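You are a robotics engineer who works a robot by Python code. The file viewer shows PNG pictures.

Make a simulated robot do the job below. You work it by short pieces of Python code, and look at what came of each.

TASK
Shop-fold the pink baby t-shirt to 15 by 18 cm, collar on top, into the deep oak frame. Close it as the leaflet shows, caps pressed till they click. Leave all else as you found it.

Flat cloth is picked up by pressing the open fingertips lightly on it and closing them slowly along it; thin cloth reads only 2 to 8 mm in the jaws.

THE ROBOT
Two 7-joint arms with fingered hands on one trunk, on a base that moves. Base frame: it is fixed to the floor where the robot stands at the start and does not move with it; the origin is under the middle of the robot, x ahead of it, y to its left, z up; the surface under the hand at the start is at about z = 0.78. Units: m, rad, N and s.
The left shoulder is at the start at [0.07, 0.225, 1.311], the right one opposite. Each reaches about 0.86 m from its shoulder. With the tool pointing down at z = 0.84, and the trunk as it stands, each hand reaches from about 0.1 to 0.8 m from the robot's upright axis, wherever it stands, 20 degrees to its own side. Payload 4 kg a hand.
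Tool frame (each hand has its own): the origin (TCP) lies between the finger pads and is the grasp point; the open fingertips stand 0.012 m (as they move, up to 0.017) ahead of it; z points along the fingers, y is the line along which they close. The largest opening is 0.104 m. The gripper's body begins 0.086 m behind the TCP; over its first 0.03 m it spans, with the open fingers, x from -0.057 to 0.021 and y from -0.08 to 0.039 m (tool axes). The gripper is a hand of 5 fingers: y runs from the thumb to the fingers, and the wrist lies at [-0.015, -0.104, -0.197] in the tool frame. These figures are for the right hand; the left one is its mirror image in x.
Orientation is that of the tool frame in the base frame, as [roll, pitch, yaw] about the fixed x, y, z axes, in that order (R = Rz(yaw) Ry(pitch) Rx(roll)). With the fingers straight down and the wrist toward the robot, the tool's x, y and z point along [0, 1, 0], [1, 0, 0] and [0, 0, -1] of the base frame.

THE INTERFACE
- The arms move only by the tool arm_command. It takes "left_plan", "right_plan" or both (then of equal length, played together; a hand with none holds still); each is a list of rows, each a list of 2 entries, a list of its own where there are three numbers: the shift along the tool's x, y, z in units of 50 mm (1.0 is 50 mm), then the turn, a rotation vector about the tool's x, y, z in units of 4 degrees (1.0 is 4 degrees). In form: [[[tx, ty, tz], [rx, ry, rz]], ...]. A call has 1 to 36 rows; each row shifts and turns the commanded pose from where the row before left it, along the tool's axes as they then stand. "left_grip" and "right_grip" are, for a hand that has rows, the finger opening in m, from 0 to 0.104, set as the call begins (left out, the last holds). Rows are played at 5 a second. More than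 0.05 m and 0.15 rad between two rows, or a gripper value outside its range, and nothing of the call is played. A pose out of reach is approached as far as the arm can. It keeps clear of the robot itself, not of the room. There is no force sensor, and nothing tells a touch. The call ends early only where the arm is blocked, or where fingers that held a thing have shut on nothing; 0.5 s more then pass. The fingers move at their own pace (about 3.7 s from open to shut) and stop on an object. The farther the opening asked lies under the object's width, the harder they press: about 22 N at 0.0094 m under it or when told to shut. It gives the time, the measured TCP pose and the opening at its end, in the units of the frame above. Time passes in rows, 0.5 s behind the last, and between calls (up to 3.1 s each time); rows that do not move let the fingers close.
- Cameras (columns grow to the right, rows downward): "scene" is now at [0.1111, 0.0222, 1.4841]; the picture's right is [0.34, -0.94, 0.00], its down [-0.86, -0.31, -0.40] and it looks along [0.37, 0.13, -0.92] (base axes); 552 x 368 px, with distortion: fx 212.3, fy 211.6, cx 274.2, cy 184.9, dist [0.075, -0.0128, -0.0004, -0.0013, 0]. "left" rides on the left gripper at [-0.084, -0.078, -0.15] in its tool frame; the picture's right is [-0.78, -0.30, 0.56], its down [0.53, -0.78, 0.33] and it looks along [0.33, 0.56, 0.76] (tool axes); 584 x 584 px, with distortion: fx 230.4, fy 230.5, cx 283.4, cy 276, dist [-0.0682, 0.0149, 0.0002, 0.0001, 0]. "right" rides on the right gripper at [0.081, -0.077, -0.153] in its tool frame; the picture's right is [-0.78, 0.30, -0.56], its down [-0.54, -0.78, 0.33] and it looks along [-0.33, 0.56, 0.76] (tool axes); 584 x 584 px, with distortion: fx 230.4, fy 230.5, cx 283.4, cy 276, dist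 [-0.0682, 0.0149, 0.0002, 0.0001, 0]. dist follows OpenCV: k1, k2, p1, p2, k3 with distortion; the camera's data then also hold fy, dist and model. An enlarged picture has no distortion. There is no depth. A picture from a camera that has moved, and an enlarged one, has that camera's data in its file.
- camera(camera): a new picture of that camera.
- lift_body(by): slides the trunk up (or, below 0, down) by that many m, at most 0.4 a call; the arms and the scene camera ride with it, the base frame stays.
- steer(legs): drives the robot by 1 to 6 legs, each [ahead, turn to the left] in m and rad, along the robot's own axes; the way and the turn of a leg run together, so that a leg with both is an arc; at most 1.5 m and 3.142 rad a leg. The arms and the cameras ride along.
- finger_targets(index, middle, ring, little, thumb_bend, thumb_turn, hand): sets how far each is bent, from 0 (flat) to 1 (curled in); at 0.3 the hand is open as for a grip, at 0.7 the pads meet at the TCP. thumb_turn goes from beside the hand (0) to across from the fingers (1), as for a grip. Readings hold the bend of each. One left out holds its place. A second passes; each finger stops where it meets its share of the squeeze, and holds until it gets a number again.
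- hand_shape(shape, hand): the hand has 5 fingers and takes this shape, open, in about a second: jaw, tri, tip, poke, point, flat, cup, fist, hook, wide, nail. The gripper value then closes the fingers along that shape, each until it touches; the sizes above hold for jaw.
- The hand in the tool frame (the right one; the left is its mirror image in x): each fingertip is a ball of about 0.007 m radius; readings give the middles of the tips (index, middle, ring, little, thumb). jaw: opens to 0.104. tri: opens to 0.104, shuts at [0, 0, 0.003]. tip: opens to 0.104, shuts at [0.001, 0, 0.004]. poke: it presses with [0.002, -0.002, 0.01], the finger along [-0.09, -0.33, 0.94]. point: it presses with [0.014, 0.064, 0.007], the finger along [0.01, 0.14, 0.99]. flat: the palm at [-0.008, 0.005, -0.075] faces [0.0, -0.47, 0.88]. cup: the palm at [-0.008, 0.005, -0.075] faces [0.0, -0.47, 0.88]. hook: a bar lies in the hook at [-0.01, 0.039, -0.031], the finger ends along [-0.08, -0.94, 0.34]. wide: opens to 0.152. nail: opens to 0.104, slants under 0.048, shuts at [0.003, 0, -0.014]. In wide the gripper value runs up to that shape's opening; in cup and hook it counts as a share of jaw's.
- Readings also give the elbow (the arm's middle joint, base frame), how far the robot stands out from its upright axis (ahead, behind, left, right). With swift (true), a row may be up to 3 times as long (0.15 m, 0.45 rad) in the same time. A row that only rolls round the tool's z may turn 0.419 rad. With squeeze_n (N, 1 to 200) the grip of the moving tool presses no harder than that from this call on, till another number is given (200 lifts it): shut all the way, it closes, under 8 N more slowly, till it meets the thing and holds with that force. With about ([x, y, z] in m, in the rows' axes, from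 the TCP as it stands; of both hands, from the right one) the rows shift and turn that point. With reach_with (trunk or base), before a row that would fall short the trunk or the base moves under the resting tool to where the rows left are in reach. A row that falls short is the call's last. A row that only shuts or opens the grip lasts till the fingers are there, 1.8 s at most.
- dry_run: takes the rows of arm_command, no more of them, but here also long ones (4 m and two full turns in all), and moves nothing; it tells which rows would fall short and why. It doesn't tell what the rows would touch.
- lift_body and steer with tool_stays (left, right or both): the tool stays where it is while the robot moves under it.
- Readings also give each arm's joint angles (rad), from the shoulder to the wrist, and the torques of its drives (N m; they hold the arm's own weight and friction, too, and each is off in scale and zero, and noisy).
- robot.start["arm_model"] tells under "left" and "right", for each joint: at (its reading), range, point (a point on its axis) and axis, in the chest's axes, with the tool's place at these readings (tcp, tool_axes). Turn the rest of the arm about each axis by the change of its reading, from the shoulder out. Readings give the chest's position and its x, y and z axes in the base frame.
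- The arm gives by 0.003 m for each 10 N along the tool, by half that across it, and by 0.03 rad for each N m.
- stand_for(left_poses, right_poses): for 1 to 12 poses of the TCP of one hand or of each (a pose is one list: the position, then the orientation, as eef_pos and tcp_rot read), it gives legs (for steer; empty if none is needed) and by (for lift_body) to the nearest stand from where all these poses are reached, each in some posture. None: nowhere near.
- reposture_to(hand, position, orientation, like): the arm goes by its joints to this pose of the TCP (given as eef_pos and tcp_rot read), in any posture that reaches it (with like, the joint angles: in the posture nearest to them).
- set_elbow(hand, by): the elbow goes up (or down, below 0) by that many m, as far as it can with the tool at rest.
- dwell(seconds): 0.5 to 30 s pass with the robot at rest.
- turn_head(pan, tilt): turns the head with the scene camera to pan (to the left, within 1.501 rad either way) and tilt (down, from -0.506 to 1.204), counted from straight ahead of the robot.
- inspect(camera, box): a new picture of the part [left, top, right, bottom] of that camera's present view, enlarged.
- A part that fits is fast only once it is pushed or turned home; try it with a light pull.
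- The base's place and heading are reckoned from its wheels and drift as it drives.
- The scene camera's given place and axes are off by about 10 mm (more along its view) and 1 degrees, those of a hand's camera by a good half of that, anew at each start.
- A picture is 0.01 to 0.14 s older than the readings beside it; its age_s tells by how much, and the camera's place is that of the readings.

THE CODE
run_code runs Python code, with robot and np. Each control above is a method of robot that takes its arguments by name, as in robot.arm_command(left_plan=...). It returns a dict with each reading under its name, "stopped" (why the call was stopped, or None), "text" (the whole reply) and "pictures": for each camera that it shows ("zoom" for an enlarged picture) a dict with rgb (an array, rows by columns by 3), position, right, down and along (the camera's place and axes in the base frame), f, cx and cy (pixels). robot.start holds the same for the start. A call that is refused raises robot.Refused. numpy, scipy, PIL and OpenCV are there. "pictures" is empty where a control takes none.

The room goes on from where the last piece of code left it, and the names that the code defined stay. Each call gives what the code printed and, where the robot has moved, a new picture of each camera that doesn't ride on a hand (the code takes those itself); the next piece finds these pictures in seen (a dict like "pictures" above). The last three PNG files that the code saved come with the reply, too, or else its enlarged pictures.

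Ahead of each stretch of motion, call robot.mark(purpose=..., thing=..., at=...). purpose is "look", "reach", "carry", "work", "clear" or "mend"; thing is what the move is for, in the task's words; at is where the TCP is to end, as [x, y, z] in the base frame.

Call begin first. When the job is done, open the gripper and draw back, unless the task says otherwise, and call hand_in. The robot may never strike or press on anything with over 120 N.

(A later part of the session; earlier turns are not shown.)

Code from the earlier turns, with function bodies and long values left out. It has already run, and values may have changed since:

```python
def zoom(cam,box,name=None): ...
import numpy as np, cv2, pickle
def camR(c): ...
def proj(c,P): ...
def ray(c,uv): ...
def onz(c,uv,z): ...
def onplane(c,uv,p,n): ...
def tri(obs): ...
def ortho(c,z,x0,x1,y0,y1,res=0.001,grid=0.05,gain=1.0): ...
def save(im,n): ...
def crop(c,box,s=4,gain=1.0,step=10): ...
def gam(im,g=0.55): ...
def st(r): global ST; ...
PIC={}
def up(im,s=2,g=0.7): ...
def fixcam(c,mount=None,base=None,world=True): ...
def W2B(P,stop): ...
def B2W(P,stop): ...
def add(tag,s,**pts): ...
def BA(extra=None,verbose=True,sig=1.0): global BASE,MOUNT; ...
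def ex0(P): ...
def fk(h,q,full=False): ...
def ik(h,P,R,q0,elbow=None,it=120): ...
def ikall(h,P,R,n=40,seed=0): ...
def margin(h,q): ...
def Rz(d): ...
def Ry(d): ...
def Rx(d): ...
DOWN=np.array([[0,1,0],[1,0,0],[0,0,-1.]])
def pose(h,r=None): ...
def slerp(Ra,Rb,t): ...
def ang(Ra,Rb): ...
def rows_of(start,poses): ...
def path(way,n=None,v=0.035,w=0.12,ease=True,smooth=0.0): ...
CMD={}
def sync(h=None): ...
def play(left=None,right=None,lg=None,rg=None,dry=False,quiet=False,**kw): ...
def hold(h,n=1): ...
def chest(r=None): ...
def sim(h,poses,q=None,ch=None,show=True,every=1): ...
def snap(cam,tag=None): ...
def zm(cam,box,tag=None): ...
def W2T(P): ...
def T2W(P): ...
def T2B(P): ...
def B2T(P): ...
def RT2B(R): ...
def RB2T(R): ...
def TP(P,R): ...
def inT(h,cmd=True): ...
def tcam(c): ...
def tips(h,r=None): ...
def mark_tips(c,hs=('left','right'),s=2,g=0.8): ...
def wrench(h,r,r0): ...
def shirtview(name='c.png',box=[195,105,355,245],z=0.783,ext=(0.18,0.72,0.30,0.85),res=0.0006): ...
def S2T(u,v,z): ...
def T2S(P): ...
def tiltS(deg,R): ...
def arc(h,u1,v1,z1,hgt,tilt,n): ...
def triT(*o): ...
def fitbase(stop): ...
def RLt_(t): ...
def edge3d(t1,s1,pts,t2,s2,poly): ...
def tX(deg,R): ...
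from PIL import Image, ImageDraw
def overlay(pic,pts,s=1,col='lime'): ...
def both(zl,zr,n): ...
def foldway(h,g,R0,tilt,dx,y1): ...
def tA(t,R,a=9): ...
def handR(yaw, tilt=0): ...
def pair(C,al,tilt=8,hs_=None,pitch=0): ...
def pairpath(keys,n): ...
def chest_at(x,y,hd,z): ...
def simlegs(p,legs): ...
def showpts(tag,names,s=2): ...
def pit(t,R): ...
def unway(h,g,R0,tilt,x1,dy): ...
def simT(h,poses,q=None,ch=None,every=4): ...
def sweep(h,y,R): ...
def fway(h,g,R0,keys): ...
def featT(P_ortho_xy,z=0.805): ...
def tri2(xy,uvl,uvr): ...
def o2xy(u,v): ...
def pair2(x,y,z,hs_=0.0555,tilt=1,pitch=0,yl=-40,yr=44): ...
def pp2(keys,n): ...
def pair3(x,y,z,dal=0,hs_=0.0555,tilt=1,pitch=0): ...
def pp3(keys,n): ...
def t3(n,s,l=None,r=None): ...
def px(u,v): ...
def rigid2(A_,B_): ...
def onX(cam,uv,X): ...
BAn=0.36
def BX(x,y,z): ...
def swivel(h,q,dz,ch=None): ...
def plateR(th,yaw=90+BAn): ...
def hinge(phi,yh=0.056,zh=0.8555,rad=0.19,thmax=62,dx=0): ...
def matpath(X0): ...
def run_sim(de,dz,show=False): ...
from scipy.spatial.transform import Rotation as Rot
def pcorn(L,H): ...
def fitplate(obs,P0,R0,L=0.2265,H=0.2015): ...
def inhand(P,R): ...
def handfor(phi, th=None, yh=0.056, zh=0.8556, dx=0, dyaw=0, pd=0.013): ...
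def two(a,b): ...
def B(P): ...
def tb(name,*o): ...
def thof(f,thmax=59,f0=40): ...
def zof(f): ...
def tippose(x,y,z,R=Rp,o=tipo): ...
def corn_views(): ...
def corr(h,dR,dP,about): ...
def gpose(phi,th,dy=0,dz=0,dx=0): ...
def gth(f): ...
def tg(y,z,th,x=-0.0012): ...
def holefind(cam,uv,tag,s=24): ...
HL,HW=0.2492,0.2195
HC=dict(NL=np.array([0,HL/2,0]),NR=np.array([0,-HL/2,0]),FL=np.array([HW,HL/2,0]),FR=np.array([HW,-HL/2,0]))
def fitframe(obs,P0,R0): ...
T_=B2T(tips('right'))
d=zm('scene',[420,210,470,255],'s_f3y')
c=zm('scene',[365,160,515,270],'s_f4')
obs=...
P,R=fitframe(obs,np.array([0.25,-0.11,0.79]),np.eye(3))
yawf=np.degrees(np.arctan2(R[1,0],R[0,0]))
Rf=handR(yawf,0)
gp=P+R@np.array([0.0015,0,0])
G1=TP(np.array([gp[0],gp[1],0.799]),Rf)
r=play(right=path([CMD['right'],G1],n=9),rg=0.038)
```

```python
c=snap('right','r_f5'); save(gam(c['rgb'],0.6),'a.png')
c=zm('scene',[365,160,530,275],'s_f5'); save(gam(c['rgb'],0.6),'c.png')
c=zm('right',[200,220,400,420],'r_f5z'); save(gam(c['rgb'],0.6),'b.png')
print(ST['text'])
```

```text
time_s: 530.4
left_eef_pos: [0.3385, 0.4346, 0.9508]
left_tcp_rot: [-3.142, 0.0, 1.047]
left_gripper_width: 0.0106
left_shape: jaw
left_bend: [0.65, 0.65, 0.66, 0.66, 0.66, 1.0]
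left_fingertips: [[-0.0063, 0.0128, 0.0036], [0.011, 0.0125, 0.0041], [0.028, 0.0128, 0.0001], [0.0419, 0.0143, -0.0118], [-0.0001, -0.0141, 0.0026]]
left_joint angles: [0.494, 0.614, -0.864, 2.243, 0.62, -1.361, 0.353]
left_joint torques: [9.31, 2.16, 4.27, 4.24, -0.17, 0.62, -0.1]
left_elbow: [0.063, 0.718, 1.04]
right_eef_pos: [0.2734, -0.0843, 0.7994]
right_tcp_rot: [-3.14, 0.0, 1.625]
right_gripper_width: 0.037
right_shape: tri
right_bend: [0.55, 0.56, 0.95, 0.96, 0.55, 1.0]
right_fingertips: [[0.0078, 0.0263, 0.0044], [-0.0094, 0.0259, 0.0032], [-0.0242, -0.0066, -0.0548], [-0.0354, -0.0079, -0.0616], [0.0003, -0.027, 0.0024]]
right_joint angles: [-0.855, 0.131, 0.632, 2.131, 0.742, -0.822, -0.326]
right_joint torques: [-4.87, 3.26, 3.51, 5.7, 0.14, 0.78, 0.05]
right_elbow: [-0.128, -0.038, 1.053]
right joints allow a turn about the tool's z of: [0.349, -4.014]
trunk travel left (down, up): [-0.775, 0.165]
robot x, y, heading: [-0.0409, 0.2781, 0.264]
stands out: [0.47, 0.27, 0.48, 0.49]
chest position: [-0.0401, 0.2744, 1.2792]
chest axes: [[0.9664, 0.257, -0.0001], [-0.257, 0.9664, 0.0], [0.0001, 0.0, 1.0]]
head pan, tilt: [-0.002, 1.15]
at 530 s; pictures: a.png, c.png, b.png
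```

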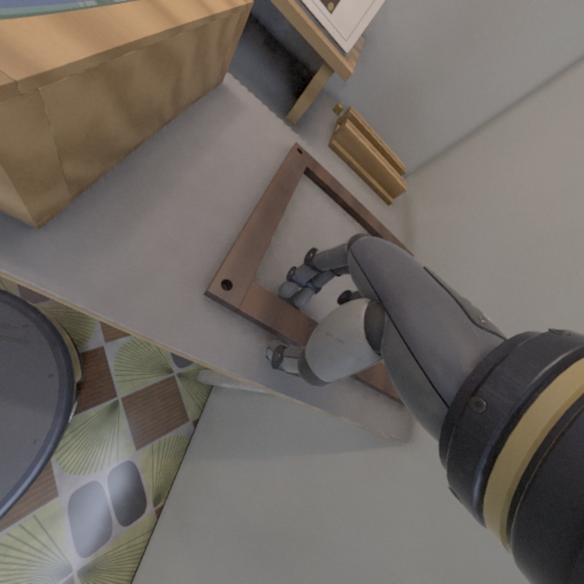

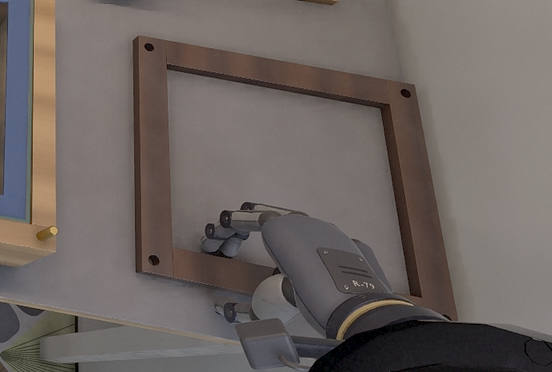

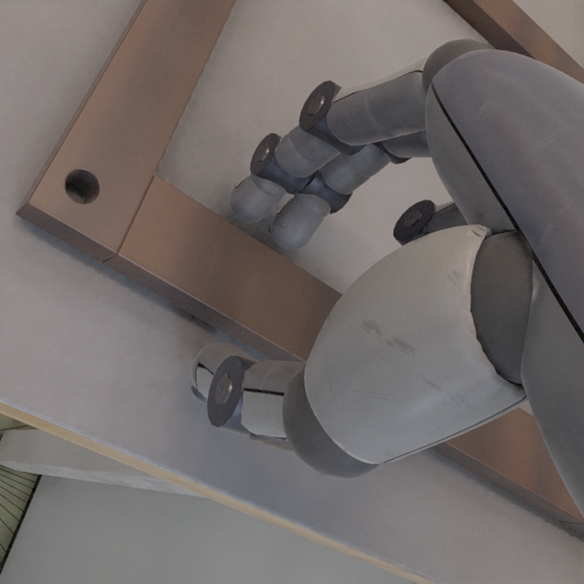

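```python
obs=[('r_f5z','NL',(82,186)),('r_f5','FL',(300,151)),('s_f5','FL',(149,47)),('s_f5','FR',(406,93)),('s_f5','NL',(154,260))]
P,R=fitframe(obs,np.array([0.25,-0.17,0.79]),np.eye(3)); print(P)
for z in (0.79,): print([onz(tcam(t),uv,z).round(4).tolist() for t,_,uv in obs])
print([onz(tcam(t),uv,0.79).round(4).tolist() for t,uv in (('s_f4',(94,39)),('s_f4',(358,88)),('s_f4',(88,259)),('s_f1',(113,40)),('s_f1',(378,87)),('s_f1',(109,260)))])
c=zm('scene',[465,170,505,197],'a1'); d=zm('scene',[385,160,425,187],'a2'); save(two(gam(d['rgb'],0.55),gam(c['rgb'],0.55)),'a.png')
c=zm('right',[370,230,430,290],'a3'); d=zm('right',[360,370,420,430],'a4'); save(two(gam(c['rgb'],0.55),gam(d['rgb'],0.55)),'b.png')
```

```text
res mm [0.4 0.2 0.9 0.4 0.4] rpy [ 0.36  0.31 -1.62]
{'NL': [0.2529, -0.0565, 0.7913], 'NR': [0.2458, -0.3056, 0.7897], 'FL': [0.4723, -0.0627, 0.7901], 'FR': [0.4652, -0.3118, 0.7885]}
[ 0.2494 -0.181   0.7905]
[[0.2534, -0.0563, 0.79], [0.4729, -0.0628, 0.79], [0.4715, -0.0631, 0.79], [0.4647, -0.3102, 0.79], [0.2536, -0.0572, 0.79]]
[[0.4704, 0.0051, 0.79], [0.4618, -0.2414, 0.79], [0.2518, 0.0125, 0.79], [0.4692, 0.0079, 0.79], [0.463, -0.24, 0.79], [0.2509, 0.0133, 0.79]]
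at 530 s; pictures: a.png, b.png
```

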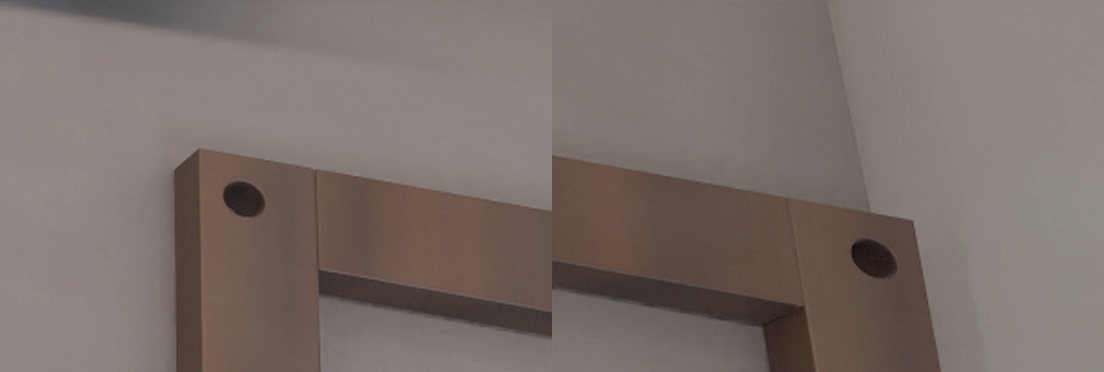

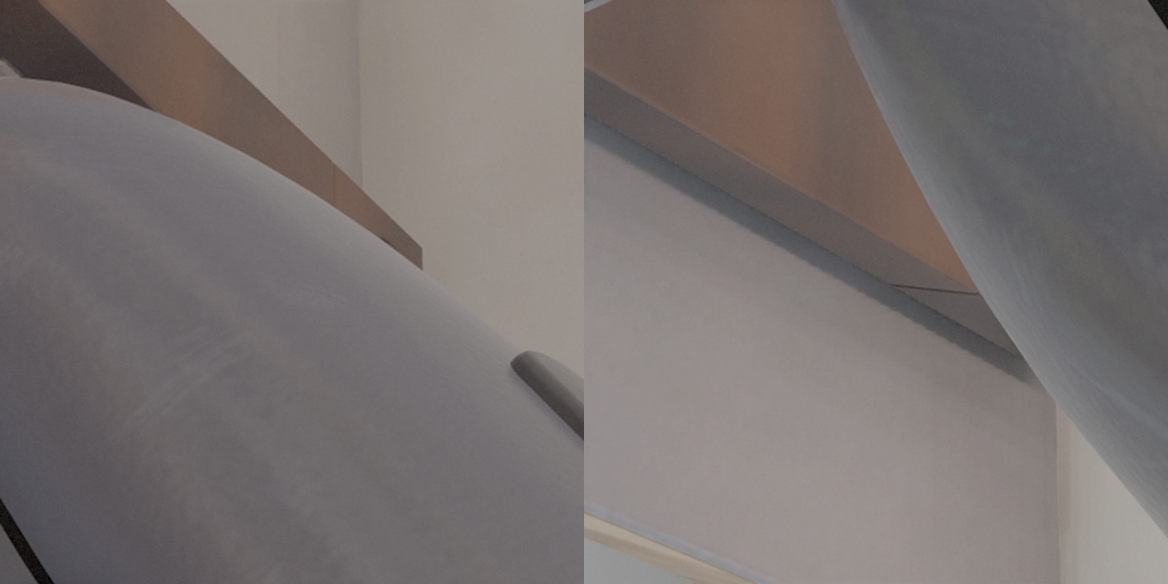

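```python
yawf=-1.62; Rf=handR(yawf,0); gp=np.array([0.2503,-0.1807,0])
robot.mark(purpose='reach',thing='front frame',at=list(T2W(gp+[0,0,0.791])))
pa=path([CMD['right'],TP(gp+[0,0.01,0.80],Rf),TP(gp+[0,0,0.796],Rf)],n=7)
qs=simT('right',pa+path([pa[-1],TP(gp+[0,0.02,0.85],Rf),TP(np.array([0.245,-0.10,0.925]),handR(10,4))],n=10))
r=play(right=pa); r0=r
c=snap('right','r_f6'); save(gam(c['rgb'],0.6),'a.png')
c=zm('scene',[385,160,552,271],'s_f6'); save(gam(c['rgb'],0.6),'c.png')
c=zm('right',[200,220,400,420],'r_f6z'); save(gam(c['rgb'],0.6),'b.png')
```

```text
r 0 e0.000 [-0.86  0.15  0.64  2.12  0.76 -0.81 -0.34] elb [-0.146 -0.036  1.055] wr [ 0.145 -0.129  0.996]
r 4 e0.000 [-0.88  0.27  0.71  2.    0.94 -0.78 -0.41] elb [-0.138 -0.075  1.068] wr [ 0.145 -0.182  0.997]
r 8 e0.000 [-0.91  0.28  0.75  2.04  0.96 -0.81 -0.38] elb [-0.141 -0.08   1.074] wr [ 0.145 -0.185  1.015]
r 12 e0.000 [-1.01  0.26  0.82  2.28  1.   -0.9  -0.34] elb [-0.162 -0.08   1.099] wr [ 0.139 -0.156  1.077]
r 16 e0.000 [-1.08  0.27  0.87  2.42  1.09 -0.91 -0.37] elb [-0.175 -0.084  1.121] wr [ 0.131 -0.135  1.114]
right at [ 0.2794 -0.1534  0.797 ] err [-1.0952 -0.4017  1.    ] rot [-0.01  0.09 -0.23] grip 0.037
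at 532 s; pictures: scene, a.png, c.png, b.png
```

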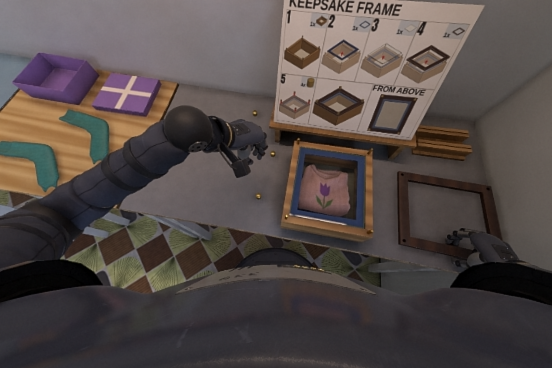

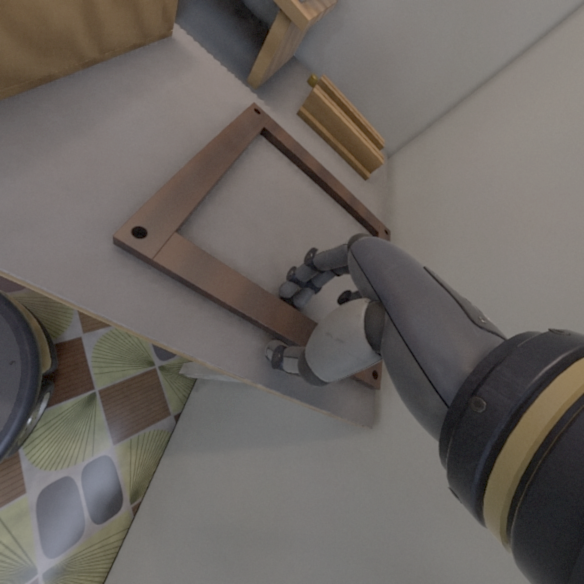

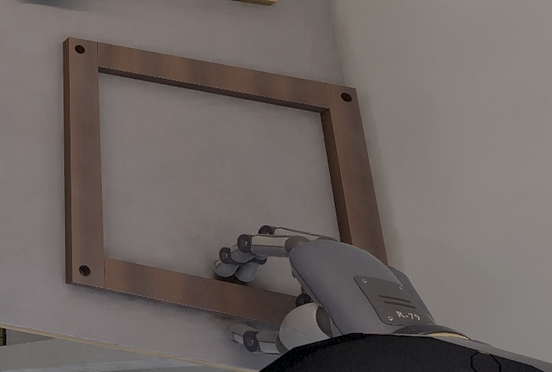

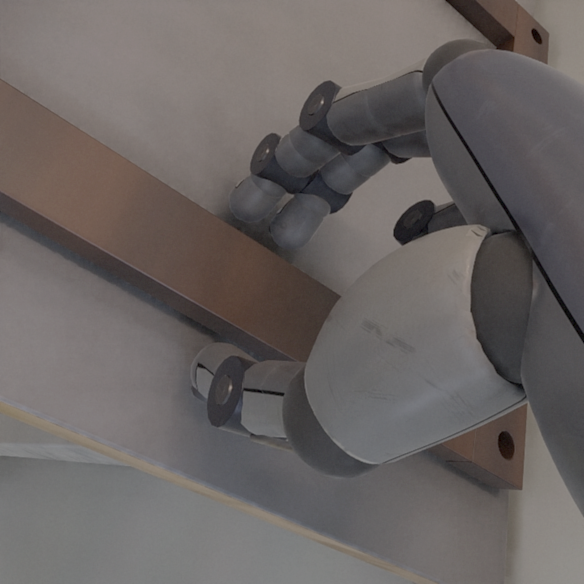

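```python
obs=[('r_f6','NL',(139,232.5)),('r_f6','FL',(257,111)),('r_f6z','NR',(506,445)),('r_f6z','FR',(537,36))]
P,R=fitframe(obs,np.array([0.25,-0.18,0.79]),np.eye(3)); print(P,inT('right',False)[0])
G=TP(np.array([0.2505,-0.1805,0.790]),handR(yawf,1))
r=play(right=path([CMD['right'],G],n=3)); print(B2T(tips('right'))[[0,1,4]],wrench('right',r,r0))
r=play(right=hold('right',4),rg=0.005); r1=r
print(r['stopped'],r['right_gripper_width'],np.round(r['right_fingertips'],4),B2T(tips('right'))[[0,1,4]],wrench('right',r,r0))
c=zm('right',[200,220,400,420],'r_f7z'); save(gam(c['rgb'],0.6),'b.png')
```

```text
res mm [0. 0. 0. 0.] rpy [ 0.04 -0.18 -1.55]
{'NL': [0.2537, -0.0558, 0.789], 'NR': [0.247, -0.3049, 0.7888], 'FL': [0.4731, -0.0617, 0.7897], 'FR': [0.4664, -0.3108, 0.7895]}
[ 0.2503 -0.1804  0.7889] [ 0.2492 -0.181   0.797 ]
right at [ 0.2796 -0.1529  0.7923] err [-1.0772 -0.1182  2.3   ] rot [-0.29  0.09 -0.34] grip 0.0372
[[ 0.276  -0.1737  0.7883]
 [ 0.275  -0.1908  0.7896]
 [ 0.2225 -0.1793  0.7895]] [-2.552   0.1124  5.9648]
right at [ 0.2796 -0.1532  0.7924] err [-1.0772 -0.4182  2.4   ] rot [-0.29  0.09 -0.34] grip 0.0184
None 0.0184 [[ 0.0104  0.0156  0.0046]
 [-0.0086  0.016   0.0038]
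 [-0.0241 -0.0068 -0.063 ]
 [-0.0369 -0.0072 -0.0673]
 [-0.0001 -0.0208  0.003 ]] [[ 0.2654 -0.171   0.788 ]
 [ 0.2651 -0.19    0.7889]
 [ 0.2286 -0.1802  0.7891]] [-2.0406 -0.3206  5.4339]
at 535 s; pictures: scene, b.png
```

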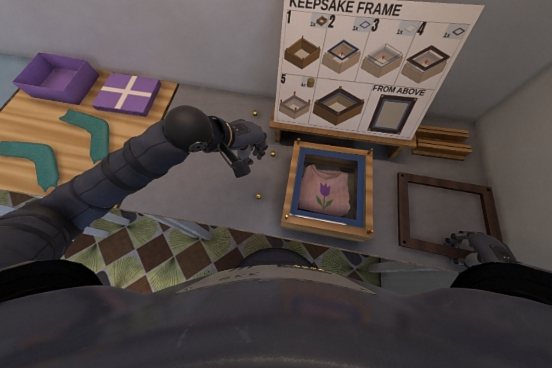

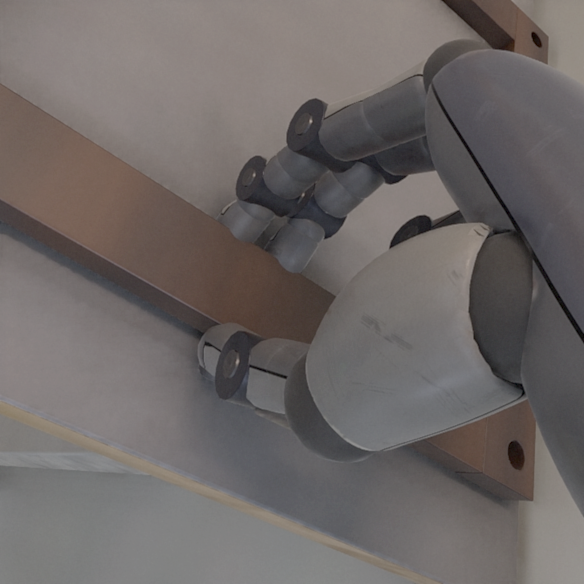

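```python
robot.mark(purpose='carry',thing='front frame',at=list(T2W(BX(0,-0.108,0.875))))
r=play(right=path([CMD['right'],TP(np.array([0.2505,-0.177,0.80]),handR(yawf,2)),TP(np.array([0.2505,-0.155,0.83]),handR(yawf,5))],n=7))
print(r['stopped'],r['right_gripper_width'],np.round(r['right_fingertips'],4))
c=snap('right','r_f8'); save(gam(c['rgb'],0.6),'a.png')
c=zm('right',[200,200,420,420],'r_f8z'); save(gam(c['rgb'],0.6),'b.png')
c=zm('scene',[385,150,552,261],'s_f8'); save(gam(c['rgb'],0.6),'c.png')
```

```text
right at [ 0.2772 -0.1278  0.8302] err [-1.275 -0.423  0.2  ] rot [-0.01  0.21 -0.23] grip 0.0178
None 0.0178 [[ 0.0104  0.0156  0.0046]
 [-0.009   0.017   0.0047]
 [-0.0254 -0.0036 -0.0657]
 [-0.0376 -0.0057 -0.0707]
 [-0.0002 -0.0207  0.0038]]
at 536 s; pictures: scene, a.png, b.png, c.png
```

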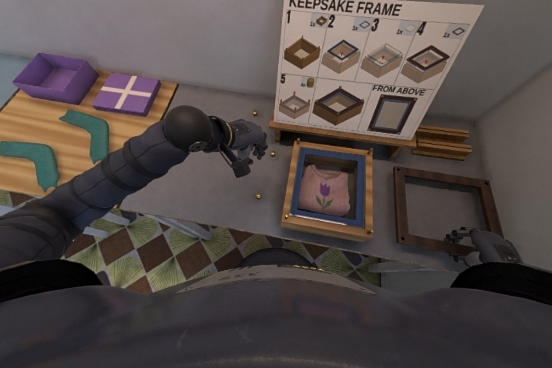

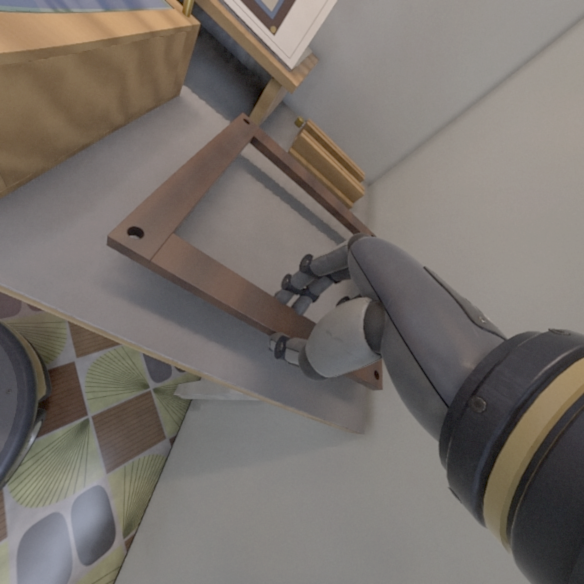

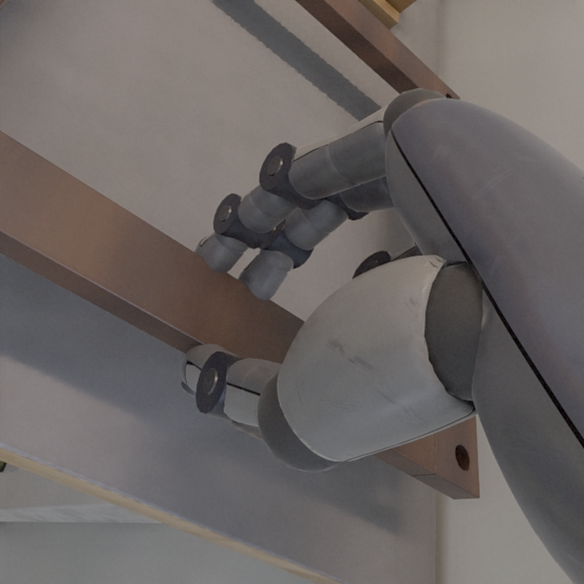

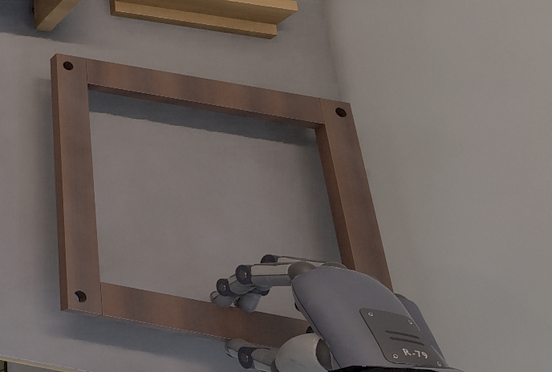

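```python
obs=[('r_f8','NL',(135.5,232.5)),('r_f8','FL',(246.5,121.5)),('r_f8z','NR',(462,458)),('s_f8','FL',(68,65)),('s_f8','FR',(341,113)),('s_f8','NL',(81,297))]
P,R=fitframe(obs,np.array([0.25,-0.155,0.83]),np.eye(3))
def inhandF(P,R):
    p,Rt=inT('right',False); o=Rt.T@(P-p); Rr=Rt.T@R
    print('in hand',o.round(4),'rpy vs nominal',np.degrees(Rot.from_matrix(DOWN@Rr).as_euler('xyz')).round(2)); 
    print('tips in frame',((B2T(tips('right'))-P)@R)[[0,1,4]].round(4).tolist()); return o,Rr
FO,FRr=inhandF(P,R)
P_,R_=fitframe(obs[:3],np.array([0.25,-0.155,0.83]),np.eye(3)); inhandF(P_,R_)
```

```text
res mm [0.3 0.3 1.1 0.5 0.6 0.2] rpy [ 1.75  1.51 -0.27]
{'NL': [0.2476, -0.0312, 0.8315], 'NR': [0.2462, -0.2803, 0.8239], 'FL': [0.467, -0.0323, 0.8257], 'FR': [0.4656, -0.2813, 0.8181]}
in hand [-0.0005 -0.0025  0.0023] rpy vs nominal [1.89 6.3  1.59]
tips in frame [[0.0185, 0.0104, -0.0006], [0.0194, -0.009, -0.0], [-0.0179, 0.0007, -0.0035]]
res mm [0. 0. 0.] rpy [ 1.24  1.19 -0.38]
{'NL': [0.2489, -0.0304, 0.8295], 'NR': [0.2471, -0.2796, 0.8241], 'FL': [0.4683, -0.0319, 0.8249], 'FR': [0.4666, -0.281, 0.8195]}
in hand [ 0.0003 -0.0015  0.0033] rpy vs nominal [1.36 5.98 1.48]
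tips in frame [[0.0174, 0.0097, 0.0003], [0.0183, -0.0097, 0.0008], [-0.0191, -0.0001, -0.0025]]
at 536 s; pictures: none, as the robot has not moved
```

```python
a=zm('right',[226,100,266,140],'c1'); a2=zm('right',[115,212,155,252],'c1b')
r=st(robot.dwell(seconds=3))
b=zm('right',[226,100,266,140],'c2'); b2=zm('right',[115,212,155,252],'c2b')
import cv2
def shift(a,b):
    g=lambda c: cv2.GaussianBlur(c['rgb'].astype(np.float32).mean(2),(0,0),2)
    A,B_=g(a),g(b); t=A[192:392,192:392]; m=cv2.matchTemplate(B_,t,cv2.TM_CCOEFF_NORMED); _,s,_,l=cv2.minMaxLoc(m); return (l[0]-192,l[1]-192),round(s,3)
print(shift(a,b),shift(a2,b2),r['right_gripper_width'],np.round(r['right_fingertips'],4))
save(two(gam(a['rgb'],0.6),gam(b['rgb'],0.6)),'a.png')
c=zm('right',[255,270,335,350],'r_f8y'); d=zm('scene',[440,215,490,265],'s_f8y'); save(two(gam(c['rgb'],0.55),gam(d['rgb'],0.55)),'b.png')
```

```text
((36, 32), 0.712) ((19, -34), 0.992) 0.0178 [[ 0.0093  0.0158  0.0048]
 [-0.0077  0.017   0.0039]
 [-0.0254 -0.0036 -0.0657]
 [-0.0376 -0.0057 -0.0707]
 [ 0.0011 -0.02    0.0027]]
at 539 s; pictures: scene, a.png, b.png
```

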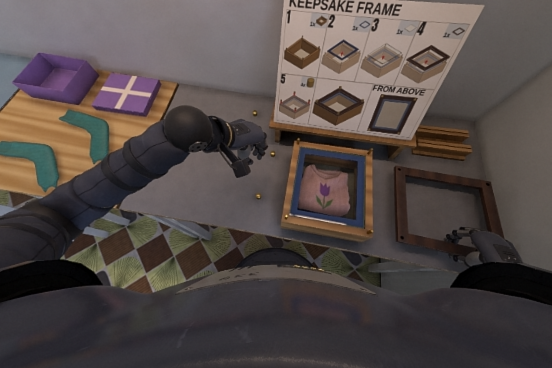

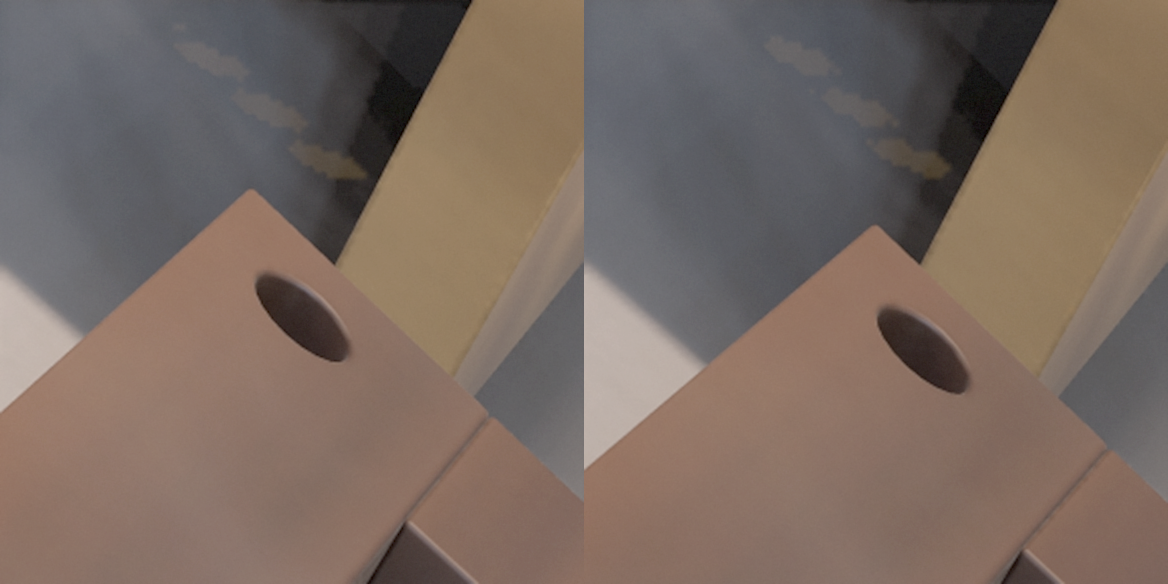

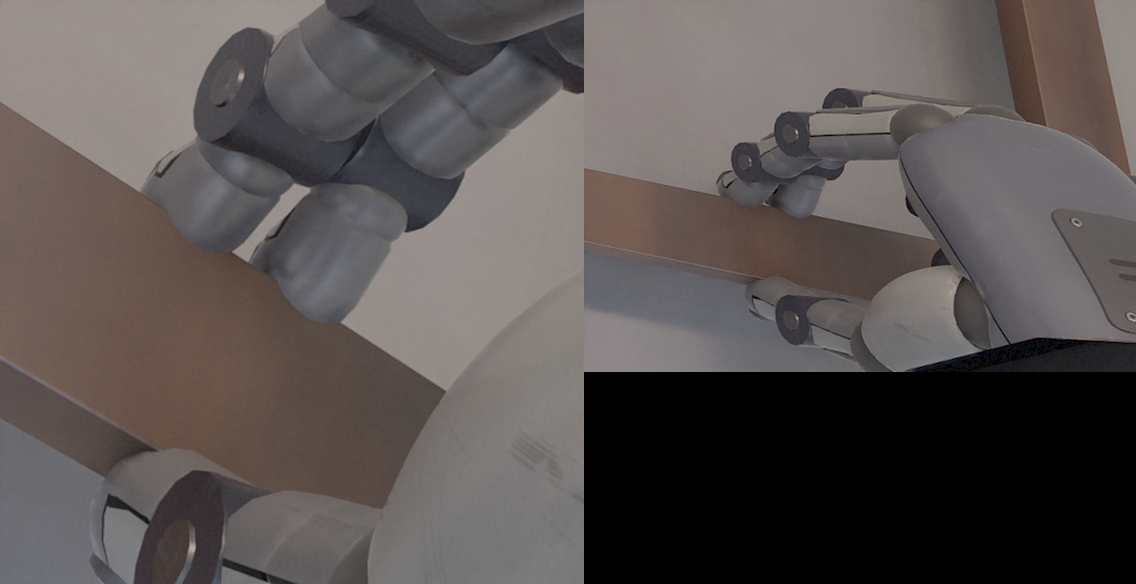

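```python
def holec(c,uv,rad=26):
    # centre of dark hole near uv in picture c (ellipse fit on darker blob)
    g=cv2.GaussianBlur(c['rgb'].astype(np.float32).mean(2),(0,0),1.5); u,v=int(uv[0]),int(uv[1])
    x0,y0=max(0,u-rad),max(0,v-rad); w=g[y0:v+rad,x0:u+rad]; bg=np.percentile(w,70); lo=np.percentile(w,3)
    m=(w<(bg+lo)/2).astype(np.uint8); n,lab,stt,cen=cv2.connectedComponentsWithStats(m)
    k=min(range(1,n),key=lambda i: np.hypot(*(cen[i]-[u-x0,v-y0]))-0.002*stt[i,4]); hull=cv2.convexHull(np.argwhere(lab==k)[:,::-1].astype(np.int32)); M=cv2.moments(hull)
    return (x0+M['m10']/M['m00'],y0+M['m01']/M['m00'])
def rmeas(tagp):
    obs=[]
    for k,box,uv,rad in (('NL',[115,212,155,252],(305,280),130),('FL',[228,103,268,143],(310,310),70),('NR',[357,346,397,386],(250,400),90)):
        c=zm('right',box,tagp+k); obs.append((tagp+k,k,holec(c,uv,rad)))
    return obs
obs=rmeas('d1'); print(obs); P_,R_=fitframe(obs,P,R); inhandF(P_,R_)
r=st(robot.dwell(seconds=2))
obs=rmeas('d2'); print(obs); P_,R_=fitframe(obs,P,R); inhandF(P_,R_)
ims=[]
for t,k,uv in obs:
    im=Image.fromarray(gam(PIC[t]['rgb'],0.6)); d=ImageDraw.Draw(im); d.ellipse([uv[0]-5,uv[1]-5,uv[0]+5,uv[1]+5],outline='lime',width=2); ims.append(np.array(im.resize((350,350))))
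save(np.hstack(ims),'a.png')
```

```text
[('d1NL', 'NL', (321.6499926057379, 265.0469430008028)), ('d1FL', 'FL', (311.3542396777442, 306.45003021148034)), ('d1NR', 'NR', (284.6858811340303, 437.00343788264104))]
res mm [0. 0. 0.] rpy [ 0.49  1.04 -1.61]
{'NL': [0.2525, -0.0293, 0.8268], 'NR': [0.2454, -0.2784, 0.8247], 'FL': [0.4718, -0.0354, 0.8228], 'FR': [0.4648, -0.2845, 0.8207]}
in hand [ 0.0015 -0.0008  0.0042] rpy vs nominal [0.5  5.71 0.12]
tips in frame [[0.0165, 0.0078, 0.001], [0.0176, -0.0092, 0.0022], [-0.0193, -0.0004, -0.0004]]
[('d2NL', 'NL', (322.2027112248737, 263.71089100515644)), ('d2FL', 'FL', (312.83095698405026, 307.044143708716)), ('d2NR', 'NR', (284.44156706507306, 437.5346471257826))]
res mm [0. 0. 0.] rpy [ 0.46  1.02 -1.65]
{'NL': [0.2526, -0.0292, 0.8267], 'NR': [0.2454, -0.2783, 0.8247], 'FL': [0.472, -0.0356, 0.8228], 'FR': [0.4647, -0.2847, 0.8208]}
in hand [ 0.0015 -0.0007  0.0043] rpy vs nominal [0.46 5.69 0.08]
tips in frame [[0.0165, 0.0077, 0.001], [0.0176, -0.0092, 0.0022], [-0.0193, -0.0004, -0.0004]]
at 541 s; pictures: scene, a.png
```

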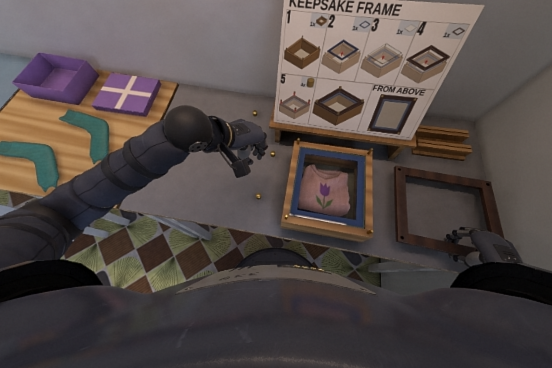

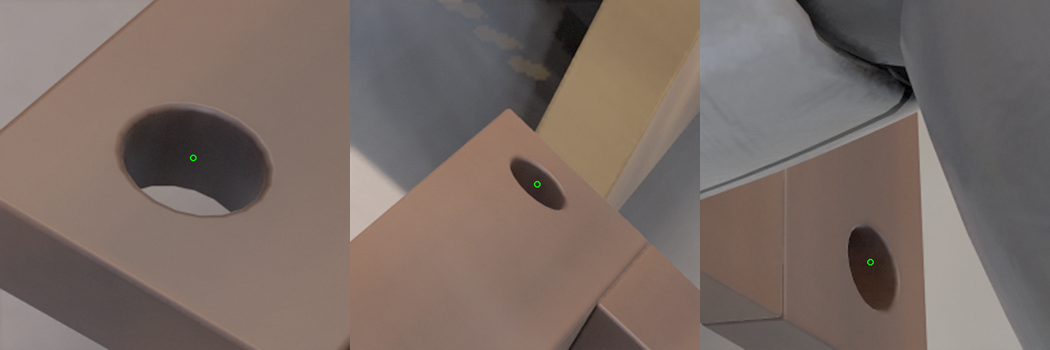

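```python
FO,FRr=inhandF(P_,R_)
def handF(P,R): 
    Rh=R@FRr.T; return TP(np.array(P)-Rh@FO,Rh)
def FR_(yaw,pitch=0): return Rz(yaw)@Ry(pitch)
end=handF(BX(0,-HW/2,0.906),FR_(90+BAn))
pc=path([CMD['right'],handF([0.255,-0.135,0.875],FR_(0,-0.5)),handF([0.258,-0.105,0.918],FR_(10,-1)),handF([0.268,-0.045,0.925],FR_(45,-1)),handF([0.32,0.035,0.922],FR_(76,-0.5)),handF(BX(0,-HW/2,0.914),FR_(90+BAn)),end],n=36,smooth=0.3)
qs=simT('right',pc,every=4)
OC={k:v+np.array([-0.0115 if v[0]==0 else 0.0115,np.sign(v[1])*0.012,-0.01]) for k,v in HC.items()}
for i,(Ph,Rh) in enumerate(pc):
    Pt,Rt=B2T(Ph),RB2T(Rh); Pf=Pt+Rt@FO; Rf_=Rt@FRr
    if i%3==0 or i==len(pc)-1: print(i,{k:(Pf+Rf_@v).round(3).tolist() for k,v in OC.items()})
play(right=pc,dry=True)
```

```text
in hand [ 0.0015 -0.0007  0.0043] rpy vs nominal [0.46 5.69 0.08]
tips in frame [[0.0165, 0.0077, 0.001], [0.0176, -0.0092, 0.0022], [-0.0193, -0.0004, -0.0004]]
r 0 e0.000 [-0.94  0.2   0.75  2.12  0.98 -0.74 -0.43] elb [-0.157 -0.058  1.079] wr [ 0.129 -0.165  1.023]
r 4 e0.000 [-1.01  0.23  0.8   2.28  1.03 -0.81 -0.41] elb [-0.167 -0.07   1.099] wr [ 0.132 -0.151  1.07 ]
r 8 e0.000 [-1.07  0.32  0.8   2.31  1.18 -0.82 -0.54] elb [-0.163 -0.1    1.119] wr [ 0.142 -0.15   1.087]
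r 12 e0.000 [-1.07  0.43  0.77  2.31  1.3  -0.85 -0.67] elb [-0.147 -0.129  1.128] wr [ 0.162 -0.149  1.093]
r 16 e0.000 [-1.03  0.56  0.71  2.3   1.36 -0.9  -0.76] elb [-0.115 -0.159  1.126] wr [ 0.194 -0.141  1.095]
r 20 e0.000 [-0.98  0.68  0.68  2.3   1.44 -0.96 -0.82] elb [-0.083 -0.185  1.129] wr [ 0.223 -0.13   1.108]
r 24 e0.000 [-0.89  0.81  0.58  2.27  1.51 -1.   -0.91] elb [-0.039 -0.209  1.13 ] wr [ 0.257 -0.117  1.11 ]
r 28 e0.000 [-0.71  0.98  0.39  2.21  1.58 -1.02 -0.98] elb [ 0.023 -0.229  1.134] wr [ 0.302 -0.094  1.109]
r 32 e0.000 [-0.33  1.1   0.02  2.1   1.64 -1.07 -1.06] elb [ 0.097 -0.232  1.132] wr [ 0.357 -0.064  1.105]
r 35 e0.000 [-0.16  1.06 -0.13  2.03  1.64 -1.13 -1.1 ] elb [ 0.119 -0.221  1.117] wr [ 0.378 -0.052  1.096]
0 {'NL': [0.242, -0.014, 0.822], 'NR': [0.236, -0.288, 0.821], 'FL': [0.485, -0.02, 0.82], 'FR': [0.478, -0.293, 0.818]}
3 {'NL': [0.238, 0.003, 0.86], 'NR': [0.247, -0.271, 0.86], 'FL': [0.481, 0.01, 0.862], 'FR': [0.49, -0.263, 0.861]}
6 {'NL': [0.223, 0.019, 0.882], 'NR': [0.269, -0.25, 0.881], 'FL': [0.462, 0.06, 0.884], 'FR': [0.508, -0.209, 0.883]}
9 {'NL': [0.206, 0.029, 0.89], 'NR': [0.292, -0.23, 0.89], 'FL': [0.436, 0.106, 0.893], 'FR': [0.522, -0.153, 0.893]}
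12 {'NL': [0.194, 0.038, 0.894], 'NR': [0.319, -0.205, 0.894], 'FL': [0.41, 0.149, 0.897], 'FR': [0.534, -0.094, 0.897]}
15 {'NL': [0.188, 0.047, 0.896], 'NR': [0.348, -0.174, 0.896], 'FL': [0.384, 0.189, 0.899], 'FR': [0.544, -0.032, 0.899]}
18 {'NL': [0.184, 0.053, 0.902], 'NR': [0.375, -0.143, 0.902], 'FL': [0.358, 0.222, 0.905], 'FR': [0.549, 0.026, 0.905]}
21 {'NL': [0.178, 0.055, 0.91], 'NR': [0.397, -0.109, 0.91], 'FL': [0.324, 0.249, 0.913], 'FR': [0.542, 0.084, 0.913]}
24 {'NL': [0.177, 0.055, 0.91], 'NR': [0.418, -0.073, 0.911], 'FL': [0.29, 0.269, 0.913], 'FR': [0.532, 0.141, 0.913]}
27 {'NL': [0.183, 0.056, 0.91], 'NR': [0.442, -0.033, 0.91], 'FL': [0.262, 0.285, 0.912], 'FR': [0.52, 0.197, 0.912]}
30 {'NL': [0.198, 0.058, 0.908], 'NR': [0.467, 0.011, 0.908], 'FL': [0.239, 0.296, 0.909], 'FR': [0.508, 0.25, 0.91]}
33 {'NL': [0.222, 0.059, 0.903], 'NR': [0.495, 0.054, 0.903], 'FL': [0.226, 0.301, 0.903], 'FR': [0.499, 0.297, 0.903]}
35 {'NL': [0.226, 0.059, 0.896], 'NR': [0.499, 0.061, 0.896], 'FL': [0.225, 0.302, 0.896], 'FR': [0.498, 0.303, 0.896]}
every row is in reach
right fingertips at the last pose, as now bent (base frame): [[0.363, 0.124, 0.907], [0.379, 0.127, 0.908], [0.398, 0.1, 0.976], [0.41, 0.099, 0.98], [0.374, 0.089, 0.905]]
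at 541 s; pictures: scene
```

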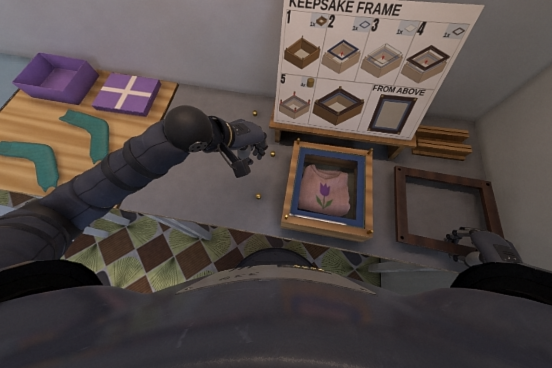

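```python
def ss(s,a,b): t=np.clip((s-a)/(b-a),0,1); return t*t*(3-2*t)
Pe=BX(0,-HW/2,0.906); Ps=P_.copy()
Ph,Rh=inT('right'); Ps=Ph+Rh@FO; e0=np.degrees(Rot.from_matrix(Rh@FRr).as_euler('xyz')); print(Ps,e0)
def fpose(s):
    z=Ps[2]+(0.93-Ps[2])*ss(s,0,0.32)+(Pe[2]-0.93)*ss(s,0.8,1)
    yaw=e0[2]+(90+BAn-e0[2])*ss(s,0.16,0.95); Y=Ps[1]+(Pe[1]-Ps[1])*ss(s,0.08,0.95); X=Ps[0]+(Pe[0]-Ps[0])*ss(s,0.52,0.98)
    pt=e0[1]*(1-ss(s,0,0.2))-1*ss(s,0,0.2)*(1-ss(s,0.8,1))
    return handF([X,Y,z],Rz(yaw)@Ry(pt)@Rx(e0[0]*(1-ss(s,0,0.2))))
pc=[fpose(s) for s in np.linspace(0,1,37)[1:]]
qs=simT('right',pc,every=4)
for i,(Ph,Rh) in enumerate(pc):
    Pt,Rt=B2T(Ph),RB2T(Rh); Pf=Pt+Rt@FO; Rf_=Rt@FRr
    if i%3==0 or i==len(pc)-1: print(i,{k:(Pf+Rf_@v).round(3).tolist() for k,v in OC.items()})
play(right=pc,dry=True)
```

```text
[ 0.2502 -0.1535  0.8257] [ 0.458   0.6929 -1.5403]
r 0 e0.000 [-0.94  0.2   0.75  2.11  0.99 -0.74 -0.44] elb [-0.157 -0.059  1.079] wr [ 0.129 -0.166  1.019]
r 4 e0.000 [-0.99  0.2   0.81  2.22  1.   -0.78 -0.38] elb [-0.167 -0.06   1.092] wr [ 0.125 -0.162  1.057]
r 8 e0.000 [-1.05  0.22  0.9   2.37  1.05 -0.86 -0.33] elb [-0.176 -0.069  1.111] wr [ 0.124 -0.15   1.105]
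r 12 e0.000 [-1.11  0.29  0.88  2.41  1.19 -0.86 -0.46] elb [-0.176 -0.091  1.13 ] wr [ 0.131 -0.142  1.118]
r 16 e0.000 [-1.13  0.39  0.83  2.42  1.34 -0.9  -0.69] elb [-0.161 -0.12   1.14 ] wr [ 0.148 -0.134  1.118]
r 20 e0.000 [-1.09  0.57  0.74  2.41  1.44 -0.96 -0.86] elb [-0.122 -0.163  1.141] wr [ 0.185 -0.12   1.118]
r 24 e0.000 [-0.9   0.83  0.56  2.33  1.52 -1.03 -0.93] elb [-0.036 -0.212  1.134] wr [ 0.252 -0.098  1.118]
r 28 e0.000 [-0.57  1.08  0.24  2.2   1.64 -1.04 -1.01] elb [ 0.062 -0.237  1.142] wr [ 0.324 -0.072  1.118]
r 32 e0.000 [-0.21  1.1  -0.09  2.06  1.66 -1.11 -1.09] elb [ 0.115 -0.228  1.127] wr [ 0.372 -0.054  1.105]
r 35 e0.000 [-0.16  1.07 -0.14  2.03  1.64 -1.12 -1.11] elb [ 0.12  -0.223  1.119] wr [ 0.378 -0.052  1.096]
0 {'NL': [0.242, -0.017, 0.819], 'NR': [0.235, -0.29, 0.817], 'FL': [0.485, -0.023, 0.817], 'FR': [0.477, -0.296, 0.814]}
3 {'NL': [0.242, -0.016, 0.845], 'NR': [0.235, -0.289, 0.844], 'FL': [0.485, -0.022, 0.846], 'FR': [0.477, -0.295, 0.845]}
6 {'NL': [0.241, -0.006, 0.884], 'NR': [0.236, -0.279, 0.884], 'FL': [0.484, -0.01, 0.888], 'FR': [0.479, -0.284, 0.888]}
9 {'NL': [0.229, 0.012, 0.915], 'NR': [0.248, -0.261, 0.915], 'FL': [0.471, 0.028, 0.919], 'FR': [0.49, -0.244, 0.919]}
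12 {'NL': [0.208, 0.032, 0.92], 'NR': [0.271, -0.234, 0.92], 'FL': [0.444, 0.088, 0.924], 'FR': [0.507, -0.178, 0.924]}
15 {'NL': [0.181, 0.05, 0.92], 'NR': [0.299, -0.196, 0.92], 'FL': [0.4, 0.155, 0.924], 'FR': [0.518, -0.091, 0.924]}
18 {'NL': [0.154, 0.062, 0.92], 'NR': [0.329, -0.148, 0.92], 'FL': [0.341, 0.217, 0.924], 'FR': [0.515, 0.006, 0.924]}
21 {'NL': [0.144, 0.067, 0.92], 'NR': [0.366, -0.094, 0.92], 'FL': [0.286, 0.263, 0.924], 'FR': [0.508, 0.103, 0.924]}
24 {'NL': [0.156, 0.066, 0.92], 'NR': [0.409, -0.038, 0.92], 'FL': [0.248, 0.29, 0.924], 'FR': [0.5, 0.187, 0.924]}
27 {'NL': [0.18, 0.063, 0.92], 'NR': [0.449, 0.012, 0.92], 'FL': [0.226, 0.301, 0.924], 'FR': [0.494, 0.25, 0.924]}
30 {'NL': [0.207, 0.06, 0.914], 'NR': [0.48, 0.047, 0.914], 'FL': [0.219, 0.303, 0.918], 'FR': [0.492, 0.289, 0.918]}
33 {'NL': [0.224, 0.059, 0.9], 'NR': [0.498, 0.061, 0.9], 'FL': [0.223, 0.302, 0.901], 'FR': [0.496, 0.303, 0.901]}
35 {'NL': [0.226, 0.059, 0.896], 'NR': [0.499, 0.061, 0.896], 'FL': [0.225, 0.302, 0.896], 'FR': [0.498, 0.303, 0.896]}
every row is in reach
right fingertips at the last pose, as now bent (base frame): [[0.362, 0.124, 0.906], [0.379, 0.127, 0.908], [0.398, 0.1, 0.975], [0.41, 0.099, 0.98], [0.373, 0.089, 0.905]]
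at 541 s; pictures: scene
```

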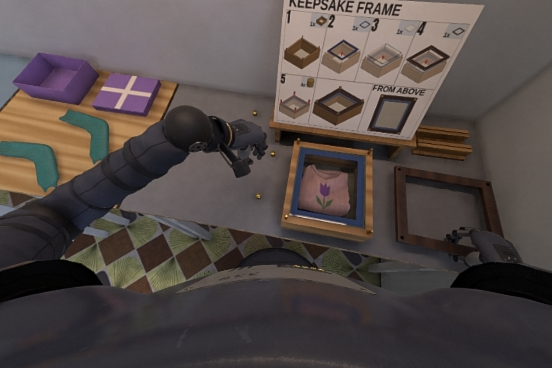

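```python
def fpose2(s):
    P,R=fpose(s); return (P+(T2B(np.array([0.012,0,0]))-T2B(np.zeros(3)))*ss(s,0,0.3)*(1-ss(s,0.6,1)),R)
pc=[fpose2(s) for s in np.linspace(0,1,37)[1:]]
r=play(right=pc)
print(r['stopped'],r['right_gripper_width'],np.round(r['right_joint angles'],2),B2T(np.array(r['right_elbow'])))
r=st(robot.dwell(seconds=1.5))
c=snap('right','r_f9'); save(gam(c['rgb'],0.6),'a.png')
c=snap('left','l_f9'); save(gam(c['rgb'],0.6),'b.png')
c=zm('scene',[260,115,440,245],'s_f9'); save(gam(c['rgb'],0.6),'c.png')
```

```text
right at [0.3732 0.1076 0.91  ] err [ 0.9425 -0.7498 -0.3279] rot [-0.29  0.14 -0.05] grip 0.0182
None 0.0182 [-0.17  0.79  0.07  2.03  1.47 -1.43 -1.1 ] [ 0.0969 -0.1724  1.049 ]
at 550 s; pictures: scene, a.png, b.png, c.png
```

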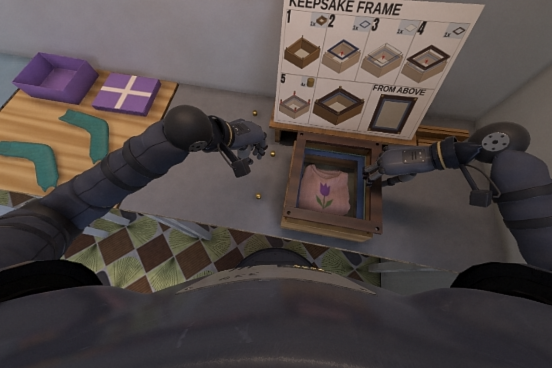

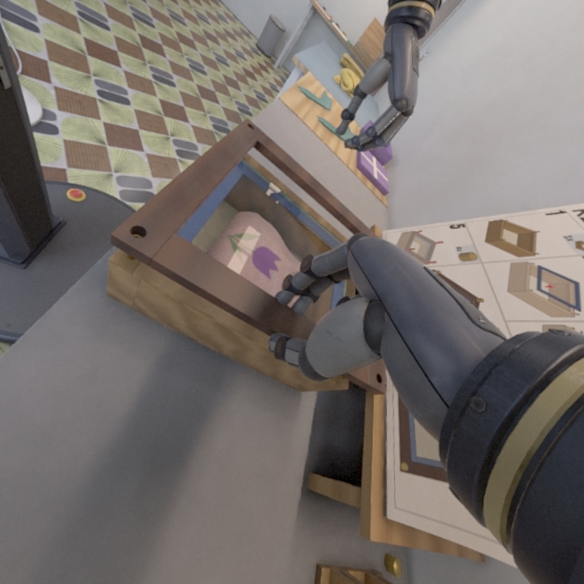

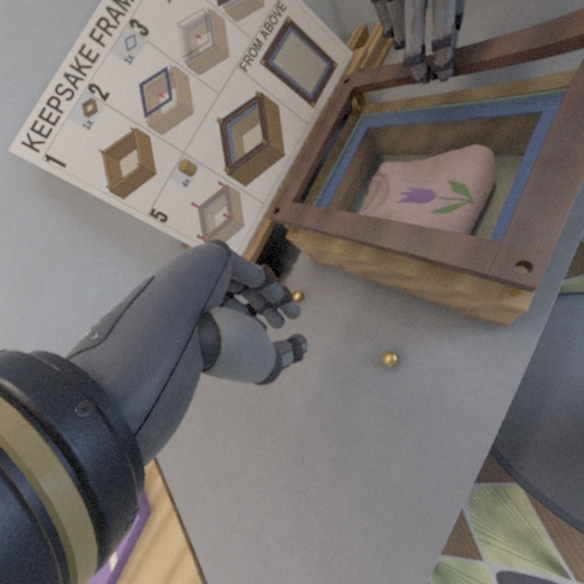

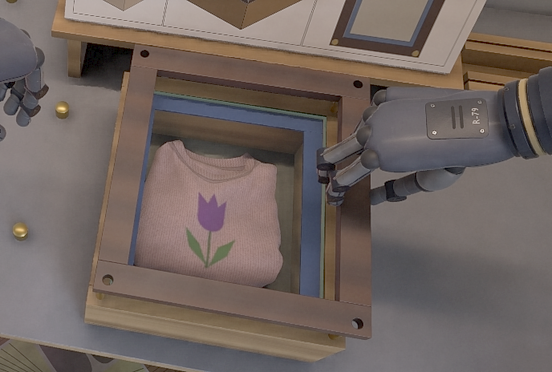

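```python
def tile(tags,size=292,g=0.55,marks=None):
    ims=[]
    for t in tags:
        im=Image.fromarray(gam(PIC[t]['rgb'],g))
        if marks and t in marks:
            d=ImageDraw.Draw(im)
            for u,v in marks[t]: d.ellipse([u-6,v-6,u+6,v+6],outline='lime',width=2)
        ims.append(np.array(im))
    return ims
def grid2(ims):
    h=max(i.shape[0] for i in ims); w=max(i.shape[1] for i in ims); o=np.zeros((h*((len(ims)+1)//2),w*2,3),np.uint8)
    for k,i in enumerate(ims): o[(k//2)*h:(k//2)*h+i.shape[0],(k%2)*w:(k%2)*w+i.shape[1]]=i
    return o
PINB=dict(NL=(-0.1246,0.1097),FL=(0.1246,0.1097),NR=(-0.1246,-0.1097),FR=(0.1246,-0.1097))
def hviews(z=0.903):
    sc=tcam(snap('scene')); lc=tcam(snap('left'))
    for k,(x,y) in PINB.items():
        u,v=proj(sc,BX(x,y,z-0.006)); zm('scene',[int(u-15),int(v-10),int(u+15),int(v+10)],'S'+k)
        if k!='NR':
            u,v=proj(lc,BX(x,y,z-0.008)); s=28 if k=='NL' else 18; zm('left',[int(u-s),int(v-s),int(u+s),int(v+s)],'L'+k)
    u,v=(137,234); zm('right',[u-25,v-20,u+25,v+30],'RNR')
    save(grid2(tile(['SFL','SFR','SNL','SNR'])),'a.png'); save(grid2(tile(['LFL','LFR','LNL','RNR'])),'b.png')
hviews()
```

```text
at 550 s; pictures: a.png, b.png
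```

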